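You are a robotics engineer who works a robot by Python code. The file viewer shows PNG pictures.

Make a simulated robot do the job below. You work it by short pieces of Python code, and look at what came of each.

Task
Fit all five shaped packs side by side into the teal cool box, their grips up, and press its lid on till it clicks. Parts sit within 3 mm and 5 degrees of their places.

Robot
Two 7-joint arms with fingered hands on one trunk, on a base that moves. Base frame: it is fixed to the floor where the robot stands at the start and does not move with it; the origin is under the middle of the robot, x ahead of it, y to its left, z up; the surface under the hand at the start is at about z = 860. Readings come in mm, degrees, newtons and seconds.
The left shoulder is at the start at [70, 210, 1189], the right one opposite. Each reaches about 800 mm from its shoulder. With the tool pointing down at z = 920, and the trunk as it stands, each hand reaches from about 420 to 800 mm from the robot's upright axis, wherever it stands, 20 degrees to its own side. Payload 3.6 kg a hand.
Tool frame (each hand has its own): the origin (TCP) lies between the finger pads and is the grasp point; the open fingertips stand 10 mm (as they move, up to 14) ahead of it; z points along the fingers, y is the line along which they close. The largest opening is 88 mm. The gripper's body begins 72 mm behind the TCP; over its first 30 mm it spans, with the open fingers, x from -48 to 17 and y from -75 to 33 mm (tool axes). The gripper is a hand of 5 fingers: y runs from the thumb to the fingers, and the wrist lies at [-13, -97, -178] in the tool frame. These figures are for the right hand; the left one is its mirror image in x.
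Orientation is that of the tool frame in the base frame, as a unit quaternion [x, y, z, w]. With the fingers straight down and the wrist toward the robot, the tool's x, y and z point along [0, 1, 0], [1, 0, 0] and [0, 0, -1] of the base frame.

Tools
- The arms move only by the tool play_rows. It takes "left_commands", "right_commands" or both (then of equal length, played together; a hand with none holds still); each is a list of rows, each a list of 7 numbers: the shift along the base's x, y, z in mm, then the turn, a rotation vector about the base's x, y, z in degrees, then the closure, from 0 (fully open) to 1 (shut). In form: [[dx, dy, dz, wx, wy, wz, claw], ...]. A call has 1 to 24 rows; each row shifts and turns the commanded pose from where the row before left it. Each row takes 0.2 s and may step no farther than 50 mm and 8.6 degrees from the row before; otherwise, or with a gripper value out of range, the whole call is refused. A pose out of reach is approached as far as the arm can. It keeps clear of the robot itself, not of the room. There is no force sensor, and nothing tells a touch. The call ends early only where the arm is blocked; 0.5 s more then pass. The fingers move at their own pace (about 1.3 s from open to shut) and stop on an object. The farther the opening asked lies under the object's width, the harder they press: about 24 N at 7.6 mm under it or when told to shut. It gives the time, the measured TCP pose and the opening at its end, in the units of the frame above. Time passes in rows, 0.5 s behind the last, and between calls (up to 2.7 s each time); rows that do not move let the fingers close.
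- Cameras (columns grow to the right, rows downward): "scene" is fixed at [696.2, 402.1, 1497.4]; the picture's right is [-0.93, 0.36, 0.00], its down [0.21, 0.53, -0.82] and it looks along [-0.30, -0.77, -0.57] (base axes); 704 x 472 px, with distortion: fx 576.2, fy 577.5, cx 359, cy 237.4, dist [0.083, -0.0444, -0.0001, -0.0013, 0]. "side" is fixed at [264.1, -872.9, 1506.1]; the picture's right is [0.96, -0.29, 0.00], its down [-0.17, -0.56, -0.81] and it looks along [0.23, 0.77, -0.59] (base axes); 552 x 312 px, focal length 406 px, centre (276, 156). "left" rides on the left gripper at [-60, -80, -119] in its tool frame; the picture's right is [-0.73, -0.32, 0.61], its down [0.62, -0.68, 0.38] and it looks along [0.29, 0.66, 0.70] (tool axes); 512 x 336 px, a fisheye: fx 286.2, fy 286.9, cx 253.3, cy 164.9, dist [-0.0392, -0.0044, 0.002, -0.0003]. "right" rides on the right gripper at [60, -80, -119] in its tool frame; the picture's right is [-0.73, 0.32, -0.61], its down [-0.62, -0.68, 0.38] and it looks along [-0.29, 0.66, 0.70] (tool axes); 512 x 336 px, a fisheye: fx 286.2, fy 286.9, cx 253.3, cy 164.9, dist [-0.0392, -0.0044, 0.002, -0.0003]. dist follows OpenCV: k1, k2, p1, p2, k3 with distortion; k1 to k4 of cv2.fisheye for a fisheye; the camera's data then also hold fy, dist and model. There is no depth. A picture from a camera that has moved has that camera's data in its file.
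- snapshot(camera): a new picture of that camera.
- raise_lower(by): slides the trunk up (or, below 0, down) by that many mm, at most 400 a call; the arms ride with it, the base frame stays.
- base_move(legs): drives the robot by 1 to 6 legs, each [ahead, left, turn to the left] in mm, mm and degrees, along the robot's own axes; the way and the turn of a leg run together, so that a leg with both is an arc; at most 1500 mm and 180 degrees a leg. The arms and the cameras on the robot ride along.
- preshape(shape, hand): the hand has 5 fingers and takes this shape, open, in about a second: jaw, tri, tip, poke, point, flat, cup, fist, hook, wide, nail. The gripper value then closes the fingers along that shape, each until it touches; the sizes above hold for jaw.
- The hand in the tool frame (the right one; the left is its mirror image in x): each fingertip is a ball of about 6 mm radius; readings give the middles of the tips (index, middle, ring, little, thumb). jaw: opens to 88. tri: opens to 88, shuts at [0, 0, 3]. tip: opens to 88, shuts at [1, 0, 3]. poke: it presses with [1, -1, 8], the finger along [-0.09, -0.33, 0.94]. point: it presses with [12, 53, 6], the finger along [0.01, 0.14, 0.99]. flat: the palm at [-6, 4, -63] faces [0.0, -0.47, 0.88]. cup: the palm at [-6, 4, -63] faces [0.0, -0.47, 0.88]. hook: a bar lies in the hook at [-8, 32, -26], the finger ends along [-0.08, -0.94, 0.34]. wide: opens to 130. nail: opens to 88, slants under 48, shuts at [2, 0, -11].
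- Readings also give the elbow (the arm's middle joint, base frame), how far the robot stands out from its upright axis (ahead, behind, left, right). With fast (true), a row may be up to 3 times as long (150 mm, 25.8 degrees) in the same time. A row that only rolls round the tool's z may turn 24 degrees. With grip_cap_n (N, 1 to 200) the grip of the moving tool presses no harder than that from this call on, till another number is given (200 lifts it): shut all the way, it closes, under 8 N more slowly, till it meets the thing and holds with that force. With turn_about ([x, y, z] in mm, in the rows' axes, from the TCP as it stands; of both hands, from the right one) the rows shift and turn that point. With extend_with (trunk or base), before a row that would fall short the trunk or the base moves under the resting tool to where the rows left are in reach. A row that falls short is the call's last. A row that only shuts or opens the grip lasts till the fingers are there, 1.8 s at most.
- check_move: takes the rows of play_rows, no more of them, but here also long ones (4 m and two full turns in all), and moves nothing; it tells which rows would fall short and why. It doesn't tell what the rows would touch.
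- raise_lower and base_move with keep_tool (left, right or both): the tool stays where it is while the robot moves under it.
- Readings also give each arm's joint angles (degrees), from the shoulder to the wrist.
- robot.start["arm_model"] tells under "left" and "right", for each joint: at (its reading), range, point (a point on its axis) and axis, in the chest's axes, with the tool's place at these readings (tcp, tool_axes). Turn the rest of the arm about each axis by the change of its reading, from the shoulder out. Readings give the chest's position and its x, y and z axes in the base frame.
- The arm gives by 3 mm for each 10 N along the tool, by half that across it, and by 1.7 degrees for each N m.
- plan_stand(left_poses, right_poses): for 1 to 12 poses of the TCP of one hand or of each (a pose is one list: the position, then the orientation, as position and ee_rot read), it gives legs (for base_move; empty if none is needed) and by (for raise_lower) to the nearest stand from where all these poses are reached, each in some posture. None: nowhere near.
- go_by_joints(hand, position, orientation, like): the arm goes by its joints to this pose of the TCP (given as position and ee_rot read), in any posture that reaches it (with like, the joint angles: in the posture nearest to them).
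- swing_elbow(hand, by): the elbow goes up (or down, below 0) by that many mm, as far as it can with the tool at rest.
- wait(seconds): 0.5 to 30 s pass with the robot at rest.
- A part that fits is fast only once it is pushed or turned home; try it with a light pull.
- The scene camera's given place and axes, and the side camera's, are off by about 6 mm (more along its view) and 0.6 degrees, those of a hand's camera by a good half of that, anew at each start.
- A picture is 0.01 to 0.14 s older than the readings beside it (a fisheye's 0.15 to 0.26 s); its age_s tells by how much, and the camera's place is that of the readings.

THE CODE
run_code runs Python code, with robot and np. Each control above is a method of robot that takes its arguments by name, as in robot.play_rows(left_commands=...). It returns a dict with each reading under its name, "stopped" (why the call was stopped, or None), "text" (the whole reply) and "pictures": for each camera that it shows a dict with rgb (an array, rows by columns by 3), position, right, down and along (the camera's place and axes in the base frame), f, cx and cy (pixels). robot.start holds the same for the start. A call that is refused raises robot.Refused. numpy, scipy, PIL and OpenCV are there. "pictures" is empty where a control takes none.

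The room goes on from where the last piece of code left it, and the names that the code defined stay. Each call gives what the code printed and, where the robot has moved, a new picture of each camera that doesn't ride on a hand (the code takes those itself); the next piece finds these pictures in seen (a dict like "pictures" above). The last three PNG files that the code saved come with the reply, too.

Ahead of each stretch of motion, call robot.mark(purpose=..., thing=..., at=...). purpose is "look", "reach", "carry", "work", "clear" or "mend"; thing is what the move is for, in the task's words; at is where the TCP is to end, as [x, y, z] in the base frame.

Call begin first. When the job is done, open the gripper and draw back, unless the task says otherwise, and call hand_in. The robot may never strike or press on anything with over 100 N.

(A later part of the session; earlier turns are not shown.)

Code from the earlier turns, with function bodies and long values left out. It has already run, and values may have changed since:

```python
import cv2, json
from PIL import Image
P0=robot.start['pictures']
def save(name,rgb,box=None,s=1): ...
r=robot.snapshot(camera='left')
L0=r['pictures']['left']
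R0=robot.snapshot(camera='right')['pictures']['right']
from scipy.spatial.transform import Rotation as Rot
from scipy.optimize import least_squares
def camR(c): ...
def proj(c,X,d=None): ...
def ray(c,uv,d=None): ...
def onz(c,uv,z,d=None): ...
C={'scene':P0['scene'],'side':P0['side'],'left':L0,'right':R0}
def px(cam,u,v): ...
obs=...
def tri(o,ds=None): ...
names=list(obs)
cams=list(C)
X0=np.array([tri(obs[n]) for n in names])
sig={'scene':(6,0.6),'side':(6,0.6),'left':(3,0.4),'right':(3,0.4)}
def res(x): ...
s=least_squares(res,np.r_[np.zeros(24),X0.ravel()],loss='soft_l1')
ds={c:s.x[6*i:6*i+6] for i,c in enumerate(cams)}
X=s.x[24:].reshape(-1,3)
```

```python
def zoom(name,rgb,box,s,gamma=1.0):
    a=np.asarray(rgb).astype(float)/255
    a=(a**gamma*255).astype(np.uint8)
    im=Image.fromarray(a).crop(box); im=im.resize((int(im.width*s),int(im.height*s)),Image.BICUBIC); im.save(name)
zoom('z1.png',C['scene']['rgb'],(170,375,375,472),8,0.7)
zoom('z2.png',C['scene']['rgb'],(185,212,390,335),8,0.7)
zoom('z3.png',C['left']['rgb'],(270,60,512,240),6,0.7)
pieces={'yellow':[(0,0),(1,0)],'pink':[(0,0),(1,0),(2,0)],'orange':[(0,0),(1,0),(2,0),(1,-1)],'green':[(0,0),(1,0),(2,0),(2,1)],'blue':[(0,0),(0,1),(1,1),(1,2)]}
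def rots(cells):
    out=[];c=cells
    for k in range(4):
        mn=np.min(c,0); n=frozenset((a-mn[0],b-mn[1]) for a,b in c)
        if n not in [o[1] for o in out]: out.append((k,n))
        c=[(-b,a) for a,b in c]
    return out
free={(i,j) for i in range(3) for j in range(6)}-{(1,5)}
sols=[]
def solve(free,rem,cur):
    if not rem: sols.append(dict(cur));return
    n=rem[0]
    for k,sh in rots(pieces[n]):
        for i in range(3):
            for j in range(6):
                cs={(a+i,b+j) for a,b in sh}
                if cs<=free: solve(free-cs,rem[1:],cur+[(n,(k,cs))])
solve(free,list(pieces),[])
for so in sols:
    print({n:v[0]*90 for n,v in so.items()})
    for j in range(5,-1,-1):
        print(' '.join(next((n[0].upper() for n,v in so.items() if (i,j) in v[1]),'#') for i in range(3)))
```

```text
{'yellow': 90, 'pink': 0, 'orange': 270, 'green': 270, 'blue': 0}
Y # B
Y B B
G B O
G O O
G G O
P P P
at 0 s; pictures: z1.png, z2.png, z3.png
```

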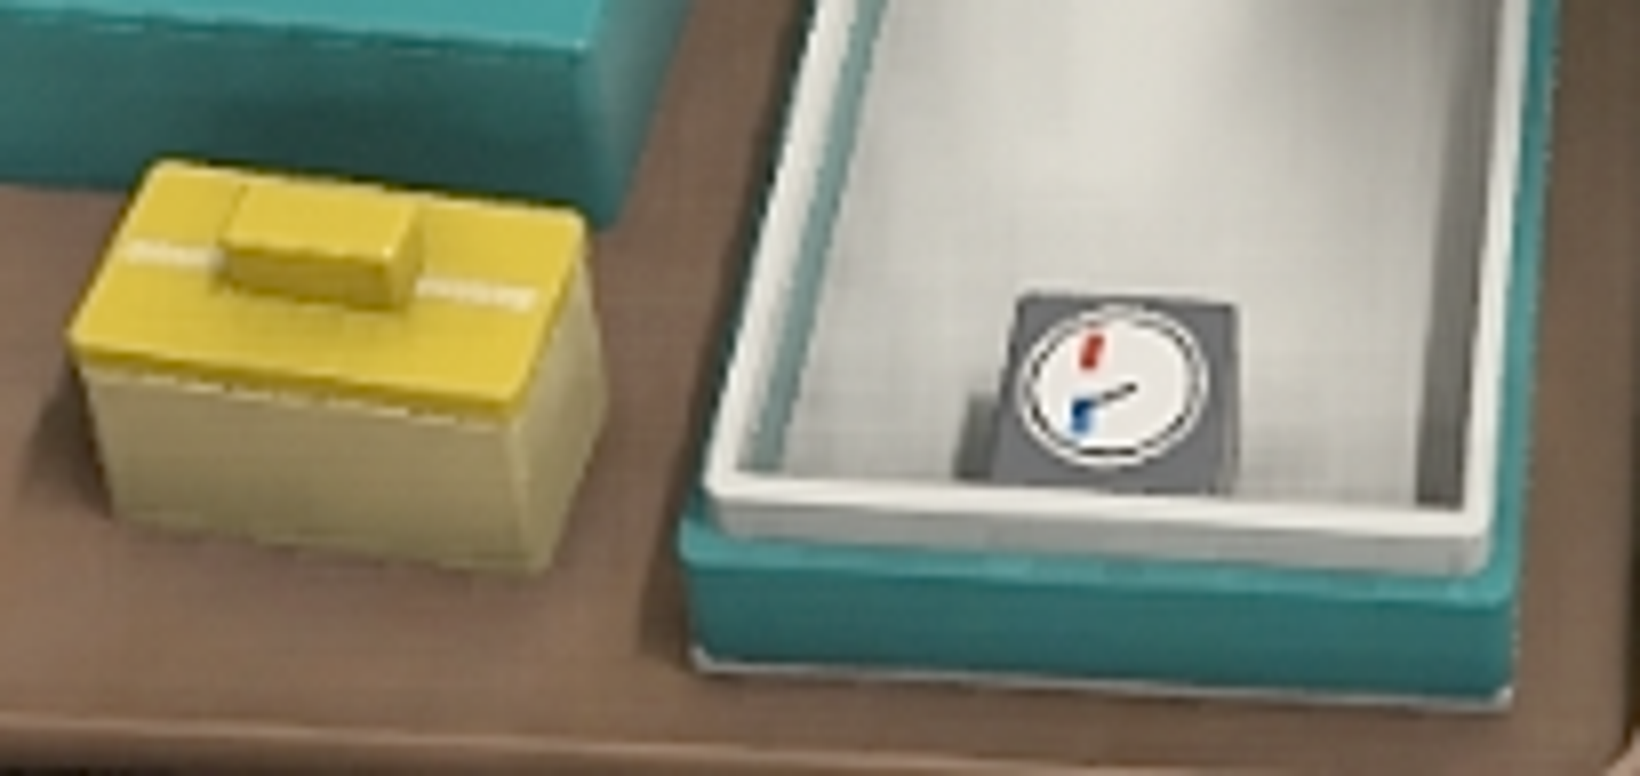

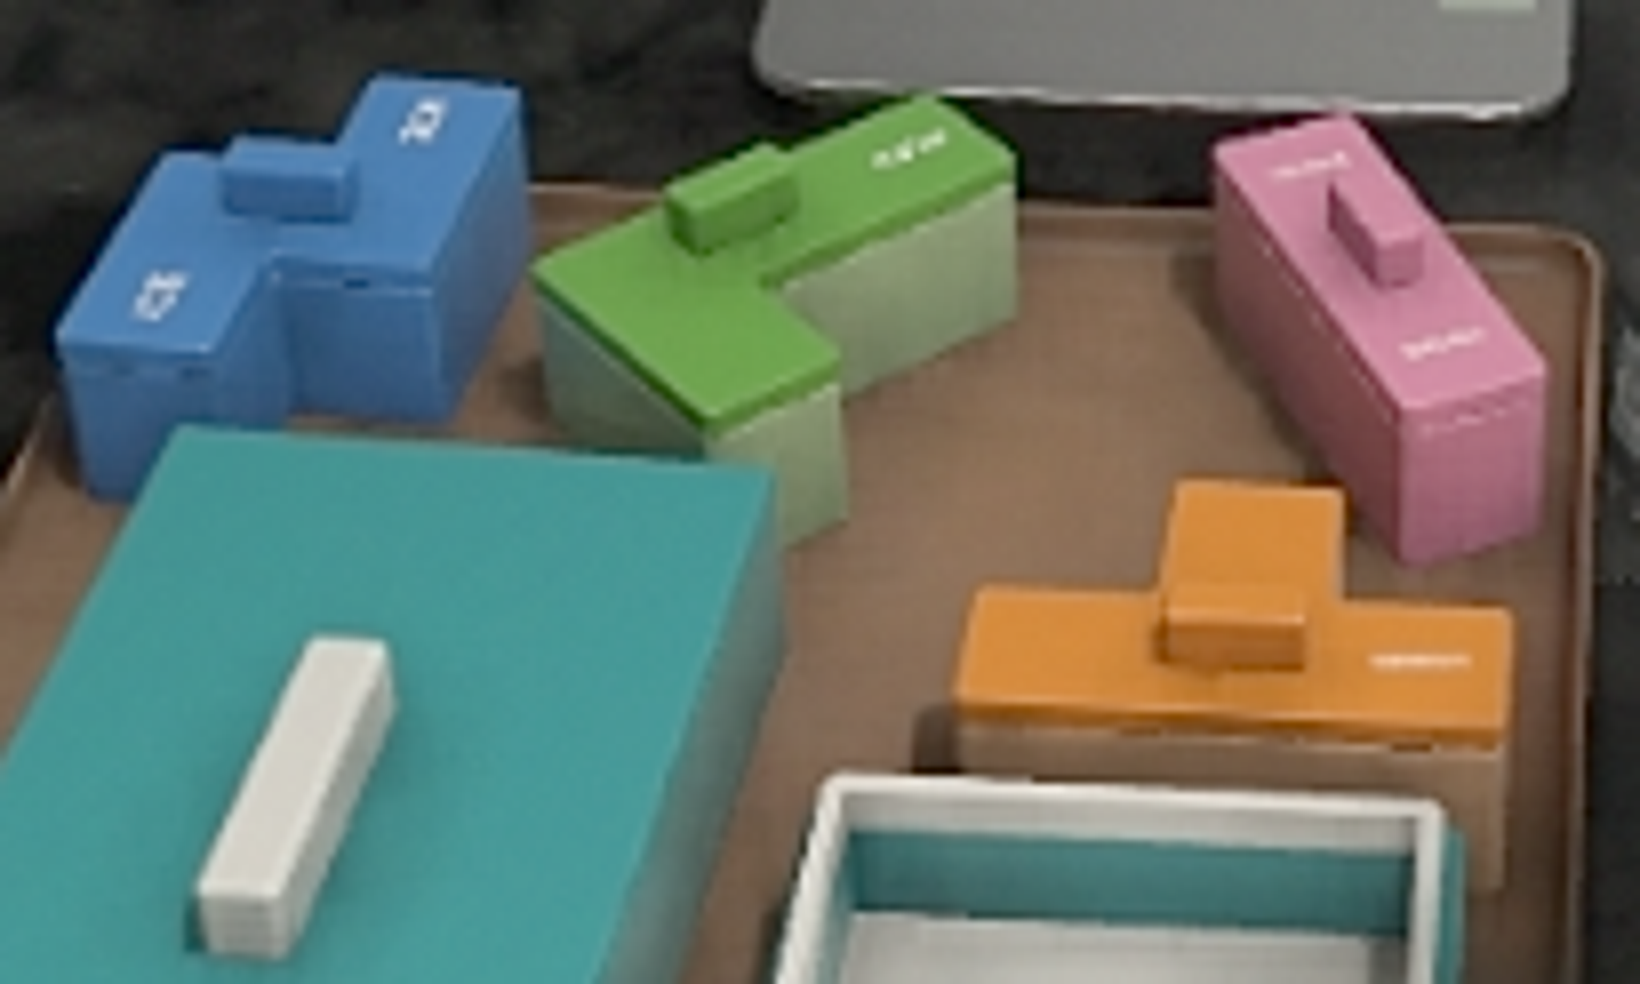

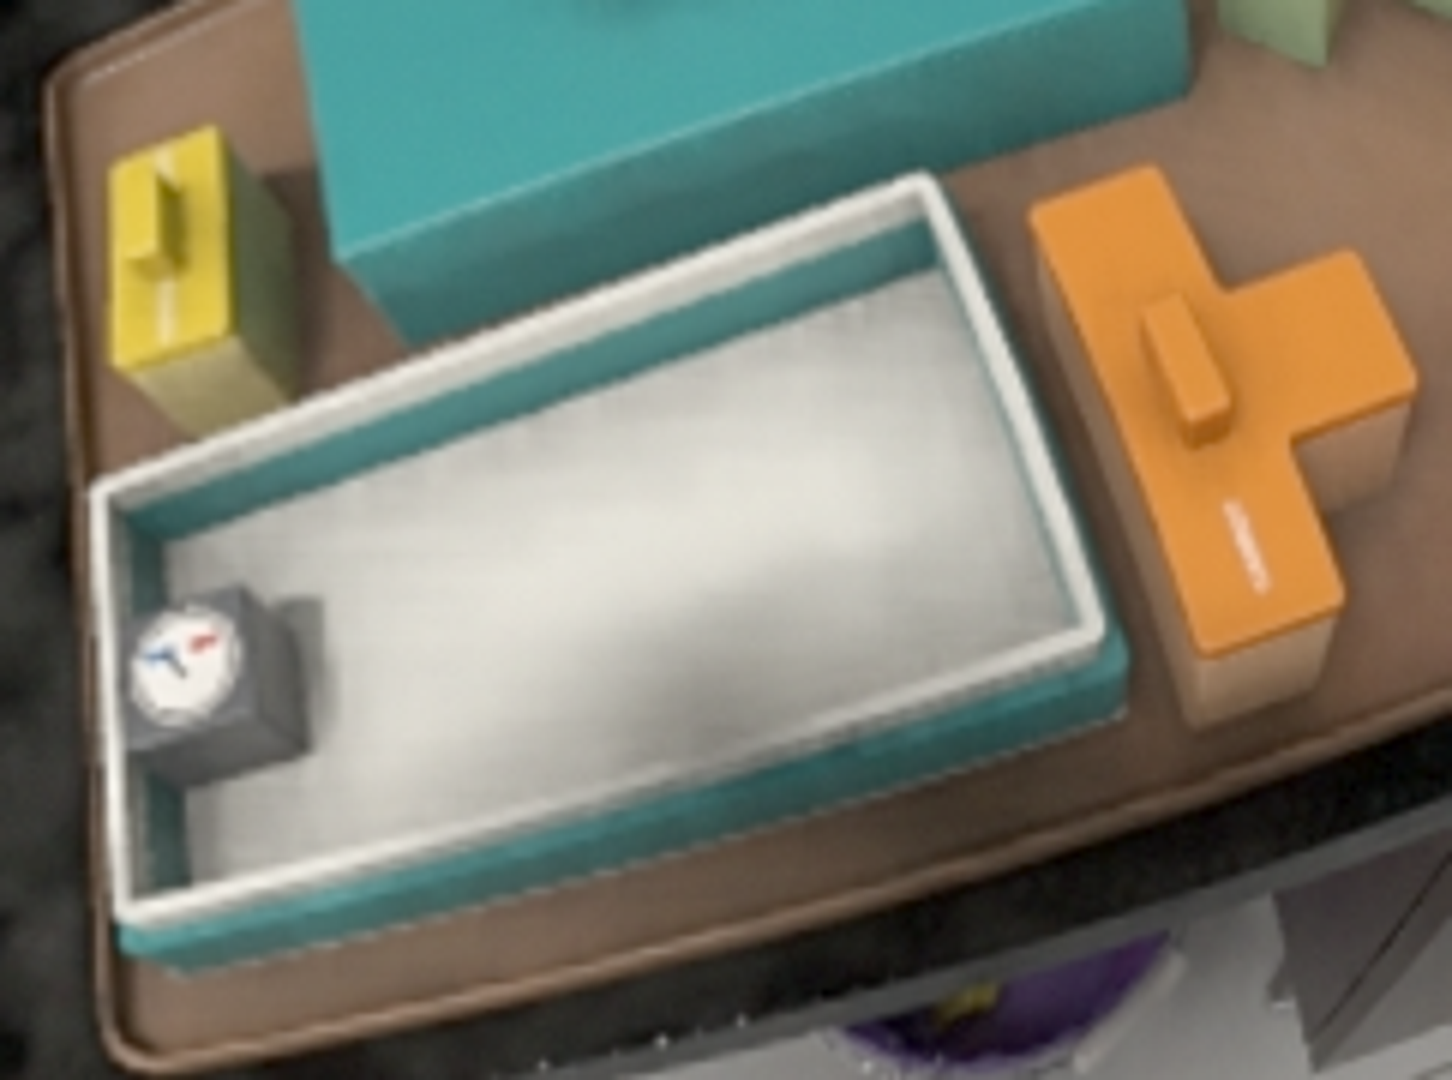

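```python
from scipy.ndimage import map_coordinates, gaussian_filter1d
import copy
# shape parameters
G=dict(pitch=36.0,gap=1.0,H=45.0,gl=26.0,gw=10.0,gh=12.0,
       bi_u=55.0,bi_v=109.0,rim=3.5,wall=7.0,bH=41.0,ledge=29.0,floor=4.0,th=41.0,thw=16.5,
       lu=62.0,lv=116.0,lH=46.0,hl=35.0,hw=6.5,hh=16.0,
       g_green_x=9.0,g_green_y=0.0,g_orange_y=0.0,z0=864.0)
outl={'yellow':[(-1,-.5),(1,-.5),(1,.5),(-1,.5)],
 'pink':[(-1.5,-.5),(1.5,-.5),(1.5,.5),(-1.5,.5)],
 'orange':[(-1.5,-.5),(-.5,-.5),(-.5,-1.5),(.5,-1.5),(.5,-.5),(1.5,-.5),(1.5,.5),(-1.5,.5)],
 'green':[(-1.5,-.5),(1.5,-.5),(1.5,1.5),(.5,1.5),(.5,.5),(-1.5,.5)],
 'blue':[(-1,-1.5),(0,-1.5),(0,-.5),(1,-.5),(1,1.5),(0,1.5),(0,.5),(-1,.5)]}
rects={'yellow':[(-1,1,-.5,.5)],'pink':[(-1.5,1.5,-.5,.5)],'orange':[(-1.5,1.5,-.5,.5),(-.5,.5,-1.5,.5)],
 'green':[(-1.5,1.5,-.5,.5),(.5,1.5,-.5,1.5)],'blue':[(-1,0,-1.5,.5),(0,1,-.5,1.5),(-1,1,-.5,.5)]}
def gripc(n,G):
    return {'green':(G['g_green_x'],G['g_green_y']),'orange':(0,G['g_orange_y'])}.get(n,(0,0))
def poly(n,G):
    P=np.array(outl[n],float)*G['pitch']; Q=[]
    for i in range(len(P)):
        a=P[i]-P[i-1]; b=P[(i+1)%len(P)]-P[i]; a/=np.linalg.norm(a); b/=np.linalg.norm(b)
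        Q.append(P[i]+G['gap']*(np.array([-a[1],a[0]])+np.array([-b[1],b[0]])))
    return np.array(Q)
def rect(cx,cy,a,b): return np.array([(cx-a,cy-b),(cx+a,cy-b),(cx+a,cy+b),(cx-a,cy+b)],float)
def ring(P,z,tag): return [((*P[i],z),(*P[(i+1)%len(P)],z),tag) for i in range(len(P))]
def verts(P,z0,z1,tag): return [((*p,z0),(*p,z1),tag) for p in P]
def shape(n,G):
    E=[];B=[]
    if n in outl:
        P=poly(n,G);H=G['H'];g=G['gap'];p=G['pitch']
        E+=ring(P,H,'top')+ring(P,0,'bot')+verts(P,0,H,'vert')
        gx,gy=gripc(n,G); Q=rect(gx,gy,G['gl']/2,G['gw']/2)
        E+=ring(Q,H+G['gh'],'gtop')+ring(Q,H,'gbot')+verts(Q,H,H+G['gh'],'gvert')
        B=[(a*p+g,b*p-g,c*p+g,d*p-g,0,H) for a,b,c,d in rects[n]]+[(gx-G['gl']/2,gx+G['gl']/2,gy-G['gw']/2,gy+G['gw']/2,H,H+G['gh'])]
    elif n=='box':
        u,v=G['bi_u'],G['bi_v'];r=G['rim'];w=G['wall']
        E+=ring(rect(0,0,u,v),G['floor'],'floor')+ring(rect(0,0,u,v),G['ledge'],'inledge')+ring(rect(0,0,u,v),G['bH'],'intop')+ring(rect(0,0,u+r,v+r),G['bH'],'outtop')
        E+=ring(rect(0,0,u+r,v+r),G['ledge'],'rimbot')+ring(rect(0,0,u+w,v+w),G['ledge'],'ledge')+ring(rect(0,0,u+w,v+w),0,'bot')+verts(rect(0,0,u+w,v+w),0,G['ledge'],'vert')
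        T=rect(0,2.5*G['pitch'],G['thw'],G['thw'])
        E+=ring(T,G['th'],'thtop')+ring(T,G['floor'],'thbot')+verts(T,G['floor'],G['th'],'thvert')
        for t,h in((r,G['bH']),(w,G['ledge'])):
            B+=[(-u-t,-u,-v-t,v+t,0,h),(u,u+t,-v-t,v+t,0,h),(-u-t,u+t,-v-t,-v,0,h),(-u-t,u+t,v,v+t,0,h)]
        B+=[(-u,u,-v,v,0,G['floor']),(T[0,0],T[2,0],T[0,1],T[2,1],0,G['th'])]
    elif n=='lid':
        P=rect(0,0,G['lu'],G['lv']);H=G['lH'];Q=rect(0,0,G['hw'],G['hl'])
        E+=ring(P,H,'top')+ring(P,0,'bot')+verts(P,0,H,'vert')+ring(Q,H+G['hh'],'gtop')+ring(Q,H,'gbot')+verts(Q,H,H+G['hh'],'gvert')
        B=[(-G['lu'],G['lu'],-G['lv'],G['lv'],0,H),(-G['hw'],G['hw'],-G['hl'],G['hl'],H,H+G['hh'])]
    return np.array([e[0] for e in E]),np.array([e[1] for e in E]),[e[2] for e in E],np.array(B)
def Rz(a): return Rot.from_euler('z',a,degrees=True).as_matrix()
def pose_T(p,G):  # x,y,yaw,dz,rx,ry
    R=Rz(p[2])
    if len(p)>4: R=Rot.from_rotvec(np.radians([p[4],p[5],0])).as_matrix()@R
    return R,np.array([p[0],p[1],G['z0']+(p[3] if len(p)>3 else 0)])
def visible(cp,Xs,Ts,G,eps=0.35):
    vis=np.ones(len(Xs),bool)
    for n,(R,t) in Ts.items():
        B=shape(n,G)[3]; o=(Xs-t)@R; d=(cp-t)@R-o; d=np.where(np.abs(d)<1e-9,1e-9,d)
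        for b in B:
            lo=b[[0,2,4]]+eps;hi=b[[1,3,5]]-eps
            t1=(lo-o)/d;t2=(hi-o)/d
            tn=np.minimum(t1,t2).max(1);tf=np.maximum(t1,t2).min(1)
            vis&=~((tn<tf)&(tf>0)&(tn<1))
    return vis
def overlay(name,c,d,Ts,G,box=None,s=4,gamma=0.7,pts=None,only=None):
    a=(np.asarray(c['rgb'])/255.)**gamma*255
    im=Image.fromarray(a.astype(np.uint8))
    if box is None: box=(0,0,im.width,im.height)
    im=im.crop(box); im=np.array(im.resize((int(im.width*s),int(im.height*s)),Image.BICUBIC))
    cp=np.array(c['position'])+d[:3]
    for n,(R,t) in Ts.items():
        if only and n not in only: continue
        A,Bb,tags,_=shape(n,G)
        Xs=np.concatenate([np.linspace(a_,b_,max(3,int(np.linalg.norm(a_-b_)/1.5))) for a_,b_ in zip(A,Bb)])@R.T+t
        v=visible(cp,Xs,Ts,G); uv=(proj(c,Xs[v],d)+0.5-box[:2])*s-0.5
        for u_,v_ in uv:
            if 0<=u_<im.shape[1] and 0<=v_<im.shape[0]: cv2.circle(im,(int(round(u_)),int(round(v_))),1,(255,0,0),-1)
    if pts is not None:
        for u_,v_ in (np.atleast_2d(pts)+0.5-box[:2])*s-0.5: cv2.circle(im,(int(round(u_)),int(round(v_))),2,(0,255,255),-1)
    Image.fromarray(im).save(name)
Xd=dict(zip(names,X))
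def fit2d(Pm,Pw):
    Pm=np.array(Pm,float);Pw=np.array(Pw)[:,:2];a=Pm-Pm.mean(0);b=Pw-Pw.mean(0)
    th=np.degrees(np.arctan2((a[:,0]*b[:,1]-a[:,1]*b[:,0]).sum(),(a*b).sum()))
    t=Pw.mean(0)-Rz(th)[:2,:2]@Pm.mean(0); return np.array([t[0],t[1],th])
poses={}
poses['lid']=fit2d(rect(0,0,62,116),[Xd[k] for k in('lid_NR','lid_FR','lid_FL','lid_NL')])
poses['box']=fit2d(rect(0,0,58.5,112.5),[Xd[k] for k in('rim_NR','rim_FR','rim_FL','rim_NL')])
poses['orange']=fit2d(poly('orange',G)[[7,0,2,3,5,6]],[Xd[k] for k in('o1','o2','o4','o5','o7','o8')])
poses['pink']=fit2d(poly('pink',G),[Xd[k] for k in('p1','p4','p3','p2')])
poses['green']=fit2d(poly('green',G)[[3,2,1,0,5]],[Xd[k] for k in('g1','g2','g3','g4','g5')])
poses['blue']=fit2d(poly('blue',G)[[4,5,7,0,1]],[Xd[k] for k in('b1','b2','b3','b4','b5')])
poses['yellow']=fit2d(poly('yellow',G)[[3,2,1]],[Xd[k] for k in('y1','y2','y3')])
print(poses)
Ts={n:pose_T(p,G) for n,p in poses.items()}
overlay('o1.png',C['scene'],ds['scene'],Ts,G,(140,210,400,472),5)
overlay('o2.png',C['left'],ds['left'],Ts,G,(270,0,512,240),5)
overlay('o3.png',C['right'],ds['right'],Ts,G,(0,0,250,260),5)
```

```text
{'lid': array([ 653.12, -261.14,  -26.95]), 'box': array([ 551.15, -122.6 ,  -23.97]), 'orange': array([ 476.09, -249.97,  -24.54]), 'pink': array([ 402.9 , -366.1 ,  -86.82]), 'green': array([ 521.57, -427.05,   20.27]), 'blue': array([ 619.32, -463.62,  -28.28]), 'yellow': array([695.66, -98.03, -29.24])}
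at 0 s; pictures: o1.png, o2.png, o3.png
```

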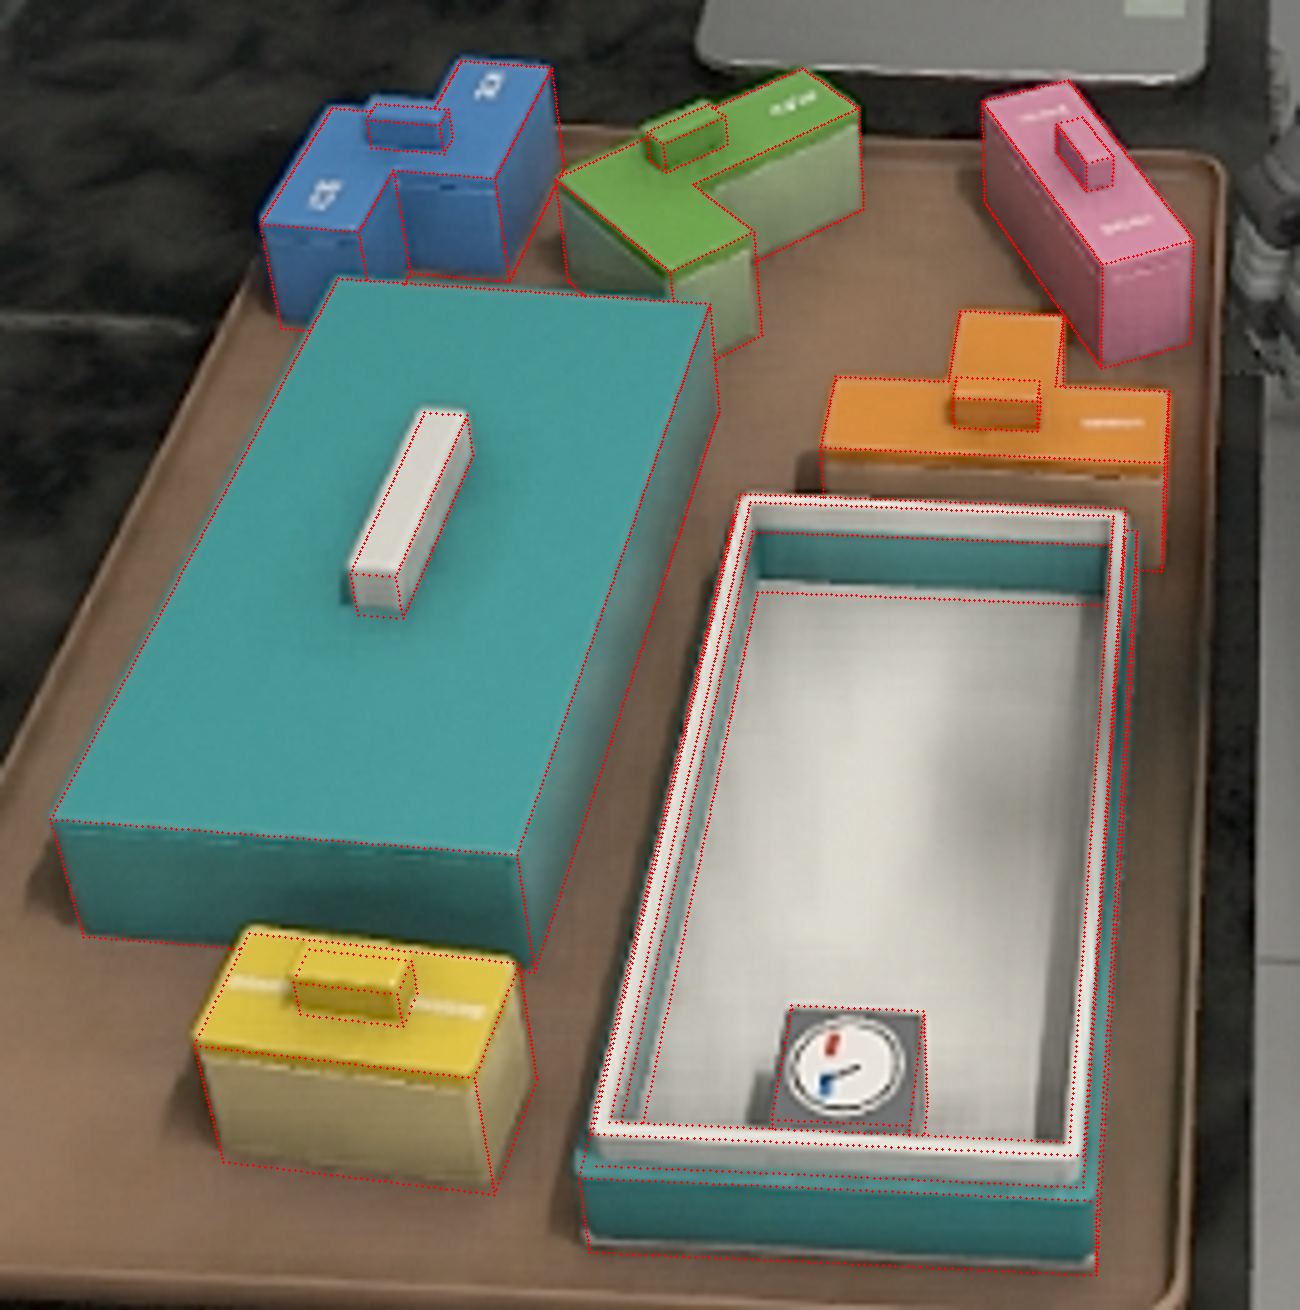

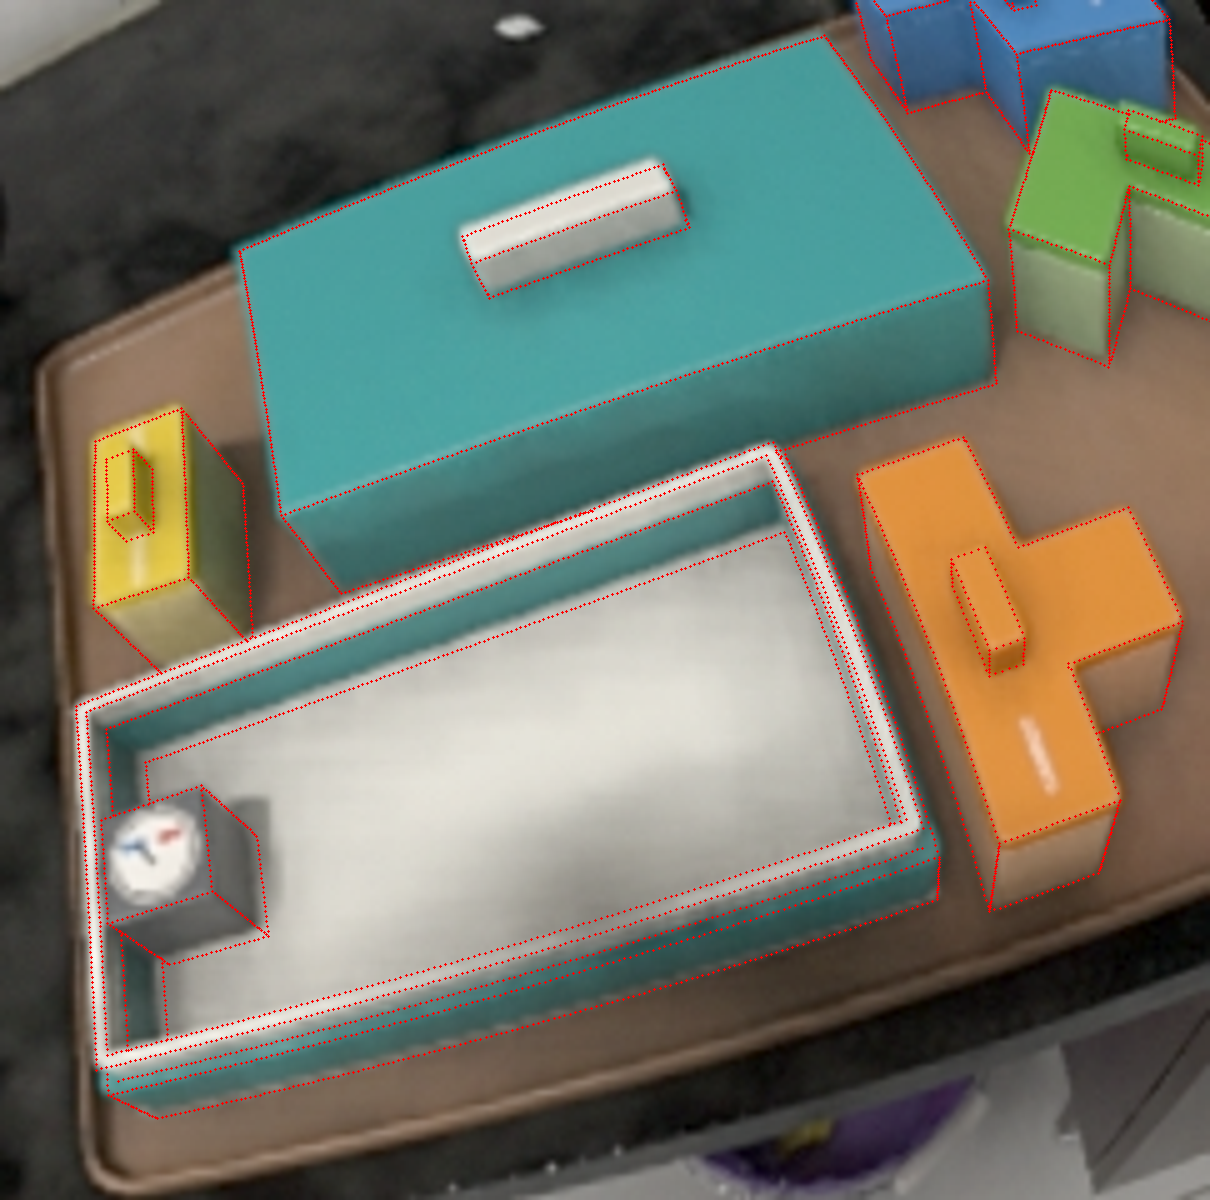

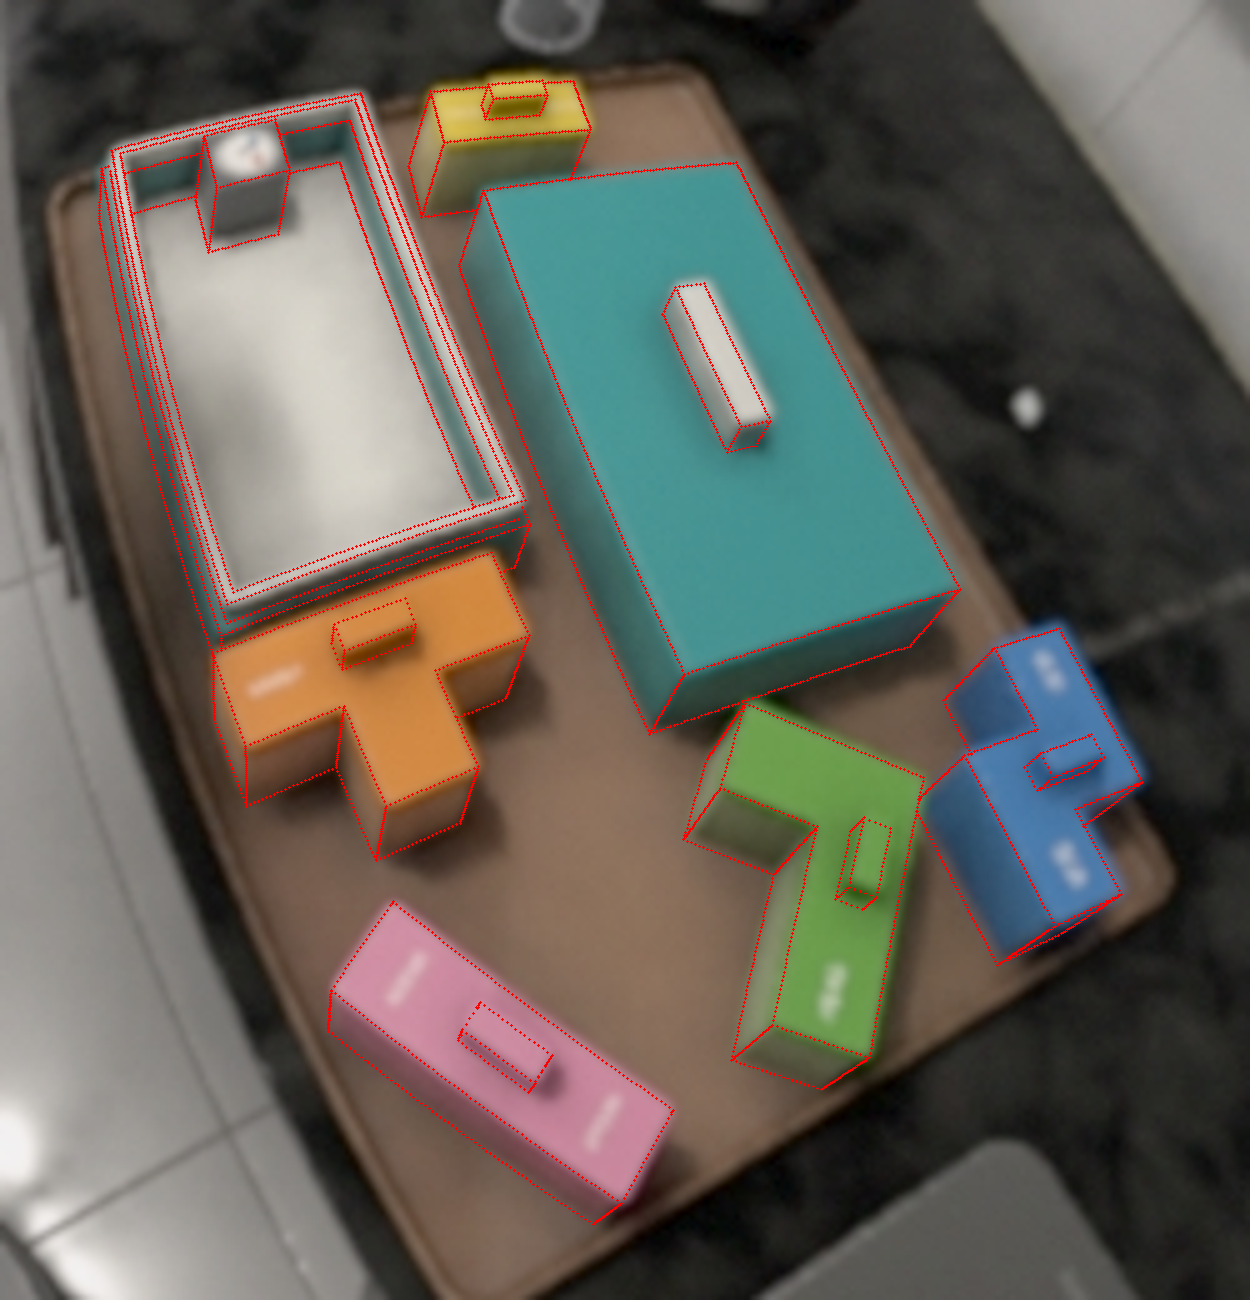

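```python
from scipy.sparse import lil_matrix
G.update(floor=8.0,z0=865.0,H=44.5,bH=40.0,ledge=28.0,th=40.0,lH=45.5,gh=13.0)
views=[]
for k in cams: views.append(dict(cam=k,c=C[k],objs={n:n for n in poses},mask=None,dv=np.zeros(6)))
m=np.zeros((312,552),np.uint8); cv2.fillPoly(m,[np.array([(255,110),(298,110),(297,158),(283,158),(270,140)])],1); views[1]['mask']=m
mount={}
for k in cams:
    R=camR(C[k]); mount[k]=np.r_[R@ds[k][:3],R@ds[k][3:]]
def vd(v,mount,dv=None):
    R=camR(v['c']); m=mount[v['cam']]; dv=v['dv'] if dv is None else dv
    return np.r_[R.T@m[:3],R.T@m[3:]]+dv
def vT(v,poses,G): return {n:pose_T(poses[k],G) for n,k in v['objs'].items()}
def measure(v,poses,G,mount,rng=1.6,seg=5.0,minc=5.0,use=None):
    c=v['c'];d=vd(v,mount);Ts=vT(v,poses,G);cp=np.array(c['position'])+d[:3]
    img=np.asarray(c['rgb']).astype(float);Hh,Ww=img.shape[:2];out=[]
    off=np.arange(-4,4.01,0.125)
    # all visible edge points for a closeness test
    for n,(R,t) in Ts.items():
        if n in v.get('skip',()) or (use and n not in use): continue
        A,B,tags,_=shape(n,G);Aw=A@R.T+t;Bw=B@R.T+t
        S=[]
        for e in range(len(A)):
            L=np.linalg.norm(np.diff(proj(c,[Aw[e],Bw[e]],d),axis=0))
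            if L<5: continue
            k=max(1,int((L-3)/seg)); m0=1.5/L; bs=np.linspace(m0,1-m0,k+1)
            for i in range(k): S.append((e,bs[i],bs[i+1]))
        if not S: continue
        S=np.array(S);e=S[:,0].astype(int)
        ss=S[:,1:2]+(S[:,2:3]-S[:,1:2])*np.linspace(0,1,5)[None]
        Xs=Aw[e][:,None]+(Bw[e]-Aw[e])[:,None]*ss[...,None]
        vis=visible(cp,Xs.reshape(-1,3),Ts,G).reshape(-1,5).all(1)
        vis&=(((Xs[:,2]-cp)@camR(c)[2])>20)
        UV=proj(c,Xs.reshape(-1,3),d).reshape(-1,5,2)
        for i in np.where(vis)[0]:
            uv=UV[i]
            if uv.min()<5 or uv[:,0].max()>Ww-6 or uv[:,1].max()>Hh-6: continue
            if v['mask'] is not None and v['mask'][uv[:,1].round().astype(int),uv[:,0].round().astype(int)].any(): continue
            tg=uv[-1]-uv[0];tg/=np.linalg.norm(tg);nn=np.array([-tg[1],tg[0]])
            Pp=uv[:,None,:]+off[None,:,None]*nn
            pr=np.stack([map_coordinates(img[...,ch],[Pp[...,1],Pp[...,0]],order=1,mode='nearest').mean(0) for ch in range(3)],1)
            g=gaussian_filter1d(pr,4,axis=0,order=1,mode='nearest')*8
            gm=g.mean(1,keepdims=True); g=np.sqrt(((g-gm)**2).sum(1)*1.0+3*gm[:,0]**2)
            pk=[j for j in range(1,len(off)-1) if g[j]>g[j-1] and g[j]>=g[j+1] and abs(off[j])<=rng and g[j]>minc]
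            if not pk: continue
            j=max(pk,key=lambda j:g[j]*np.exp(-off[j]**2/(2*(0.6*rng)**2)))
            o=off[j]+0.125*0.5*(g[j-1]-g[j+1])/(g[j-1]-2*g[j]+g[j+1])
            out.append((n,e[i],ss[i,2],uv[2]+o*nn,nn,g[j],tags[e[i]],uv[2]))
    if not out: return out
    # lower weight where a parallel edge lies close by
    Q=np.array([o[7] for o in out]);N=np.array([o[4] for o in out]);ids=[(o[0],o[1]) for o in out];res=[]
    for i,o in enumerate(out):
        dd=Q-Q[i];par=np.abs(N@N[i])>0.95;near=(np.abs(dd@np.array([N[i][1],-N[i][0]]))<seg)&par&np.array([k!=ids[i] for k in ids])
        dm=np.abs(dd[near]@N[i]).min() if near.any() else 9
        w=min(1,o[5]/20)*np.clip((dm-1.2)/2.5,0.0,1)
        if w>0.05: res.append(o[:5]+(w,o[6]))
    return res
SIG={'scene':(6,0.6),'side':(6,0.6),'left':(3.3,0.35),'right':(3.3,0.35)}
def refine(vs,free_pose,free_G,free_mount,iters=3,rng=1.6,sv=(0.4,0.06),priors=None,verbose=True,use=None,Gsig=2.0,spx=0.6):
    global G
    G0=dict(G)
    for it in range(iters):
        Ms=[measure(v,poses,G,mount,rng=rng,use=use) for v in vs]
        packs=[]
        for M in Ms:
            pk={}
            for n in set(o[0] for o in M):
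                oo=[o for o in M if o[0]==n]
                pk[n]=(np.array([o[1] for o in oo]),np.array([o[2] for o in oo]),np.array([o[3] for o in oo]),np.array([o[4] for o in oo]),np.array([o[5] for o in oo]))
            packs.append(pk)
        hv=[i for i,v in enumerate(vs) if v['cam'] in('left','right') and sv is not None]
        x0=np.concatenate([poses[k] for k in free_pose]+[[G[k] for k in free_G]]+[mount[k] for k in free_mount]+[vs[i]['dv'] for i in hv])
        def unpack(x):
            p=dict(poses);g=dict(G);m=dict(mount);dv={};i=0
            for k in free_pose: n=len(poses[k]);p[k]=x[i:i+n];i+=n
            for k in free_G: g[k]=x[i];i+=1
            for k in free_mount: m[k]=x[i:i+6];i+=6
            for k in hv: dv[k]=x[i:i+6];i+=6
            return p,g,m,dv
        def f(x,split=False):
            p,g,m,dv=unpack(x);r=[];sh={}
            for i,(v,pk) in enumerate(zip(vs,packs)):
                d=vd(v,m,dv.get(i));rr=[np.zeros(0)]
                for n,(e,s_,uv,nn,w) in pk.items():
                    if n not in sh: sh[n]=shape(n,g)
                    A,B=sh[n][:2];R,t=pose_T(p[v['objs'][n]],g)
                    Xw=(A[e]+(B[e]-A[e])*s_[:,None])@R.T+t
                    er=((proj(v['c'],Xw,d)-uv)*nn).sum(1)
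                    rr.append(er if split else np.sign(er)*np.sqrt(np.log1p((er/0.4)**2))*0.4*w/spx)
                r.append(np.concatenate(rr))
            if split: return r
            for k in free_mount: r.append(np.r_[m[k][:3]/SIG[k][0],m[k][3:]/SIG[k][1]]*1.5)
            for k in hv: r.append(np.r_[dv[k][:3]/sv[0],dv[k][3:]/sv[1]])
            r.append(np.array([(g[k]-G0[k])/Gsig for k in free_G]))
            if priors:
                for k,(mu,sg) in priors.items(): r.append((p[k]-mu)/sg)
            return np.concatenate(r)
        s=least_squares(f,x0,max_nfev=12,diff_step=None,x_scale=1.0)
        p,g,m,dv=unpack(s.x);poses.update(p);G.update(g);mount.update(m)
        for k in hv: vs[k]['dv']=dv[k]
    if verbose: print('n/med err',[(v['cam'],len(r),round(float(np.median(np.abs(r))),2) if len(r) else None) for v,r in zip(vs,f(s.x,True))])
    cov=np.linalg.pinv(s.jac.T@s.jac)
    return np.sqrt(np.diag(cov))
import time;t0=time.time()
refine(views,list(poses),list(G),cams,iters=2,rng=2.0)
sd=refine(views,list(poses),list(G),cams,iters=2,rng=1.3)
print(time.time()-t0);print({k:round(float(v),2) for k,v in G.items()});print(poses);print(mount);print(sd)
overlay('o1.png',C['scene'],vd(views[0],mount),vT(views[0],poses,G),G,(140,210,400,472),5)
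overlay('o2.png',C['left'],vd(views[2],mount),vT(views[2],poses,G),G,(270,0,512,240),5)
overlay('o3.png',C['side'],vd(views[1],mount),vT(views[1],poses,G),G,(235,130,430,305),7)
```

```text
n/med err [('scene', 639, 0.19), ('side', 241, 0.14), ('left', 627, 0.16), ('right', 471, 0.23)]
n/med err [('scene', 606, 0.17), ('side', 232, 0.13), ('left', 598, 0.14), ('right', 439, 0.2)]
55.041128158569336
{'pitch': 35.99, 'gap': 0.64, 'H': 42.56, 'gl': 27.17, 'gw': 10.77, 'gh': 13.01, 'bi_u': 54.79, 'bi_v': 108.69, 'rim': 3.99, 'wall': 7.82, 'bH': 37.64, 'ledge': 27.78, 'floor': 6.15, 'th': 37.32, 'thw': 16.66, 'lu': 62.66, 'lv': 116.44, 'lH': 43.51, 'hl': 34.63, 'hw': 7.63, 'hh': 17.38, 'g_green_x': 10.95, 'g_green_y': 0.34, 'g_orange_y': 0.24, 'z0': 865.82}
{'lid': array([ 651.66, -260.67,  -26.7 ]), 'box': array([ 549.49, -122.67,  -24.14]), 'orange': array([ 474.43, -249.69,  -24.2 ]), 'pink': array([ 401.89, -365.29,  -86.78]), 'green': array([ 520.51, -426.68,   19.5 ]), 'blue': array([ 618.92, -463.04,  -28.01]), 'yellow': array([694.24, -99.09, -29.37])}
{'scene': array([ 1.21, -1.27,  0.45, -0.34,  0.09, -0.57]), 'side': array([-2.33, -0.2 , -6.16,  0.1 ,  0.07,  0.07]), 'left': array([ 0.09, -0.11, -0.98, -0.06,  0.33, -0.07]), 'right': array([-2.19, -1.6 ,  2.72, -0.03, -0.13,  0.03])}
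[1.77 1.61 0.15 1.63 1.57 0.14 1.54 1.48 0.25 1.53 1.53 0.28 1.66 1.62 0.31 1.82 1.74 0.4  1.86 1.7  0.44 0.16 0.11 0.28 0.53 0.37 0.34 0.2  0.38
 0.2  0.23 0.42 0.35 0.4  0.71 0.31 0.22 0.37 0.31 0.4  0.2  0.29 0.54 0.51 0.33 1.48 2.32 1.88 2.78 0.08 0.12 0.1  2.54 2.04 2.62 0.11 0.16 0.14
 1.5  1.5  1.36 0.13 0.13 0.12 1.58 1.53 1.43 0.14 0.13 0.12 0.4  0.4  0.4  0.06 0.06 0.06 0.4  0.4  0.4  0.06 0.06 0.06]
at 0 s; pictures: o1.png, o2.png, o3.png
```

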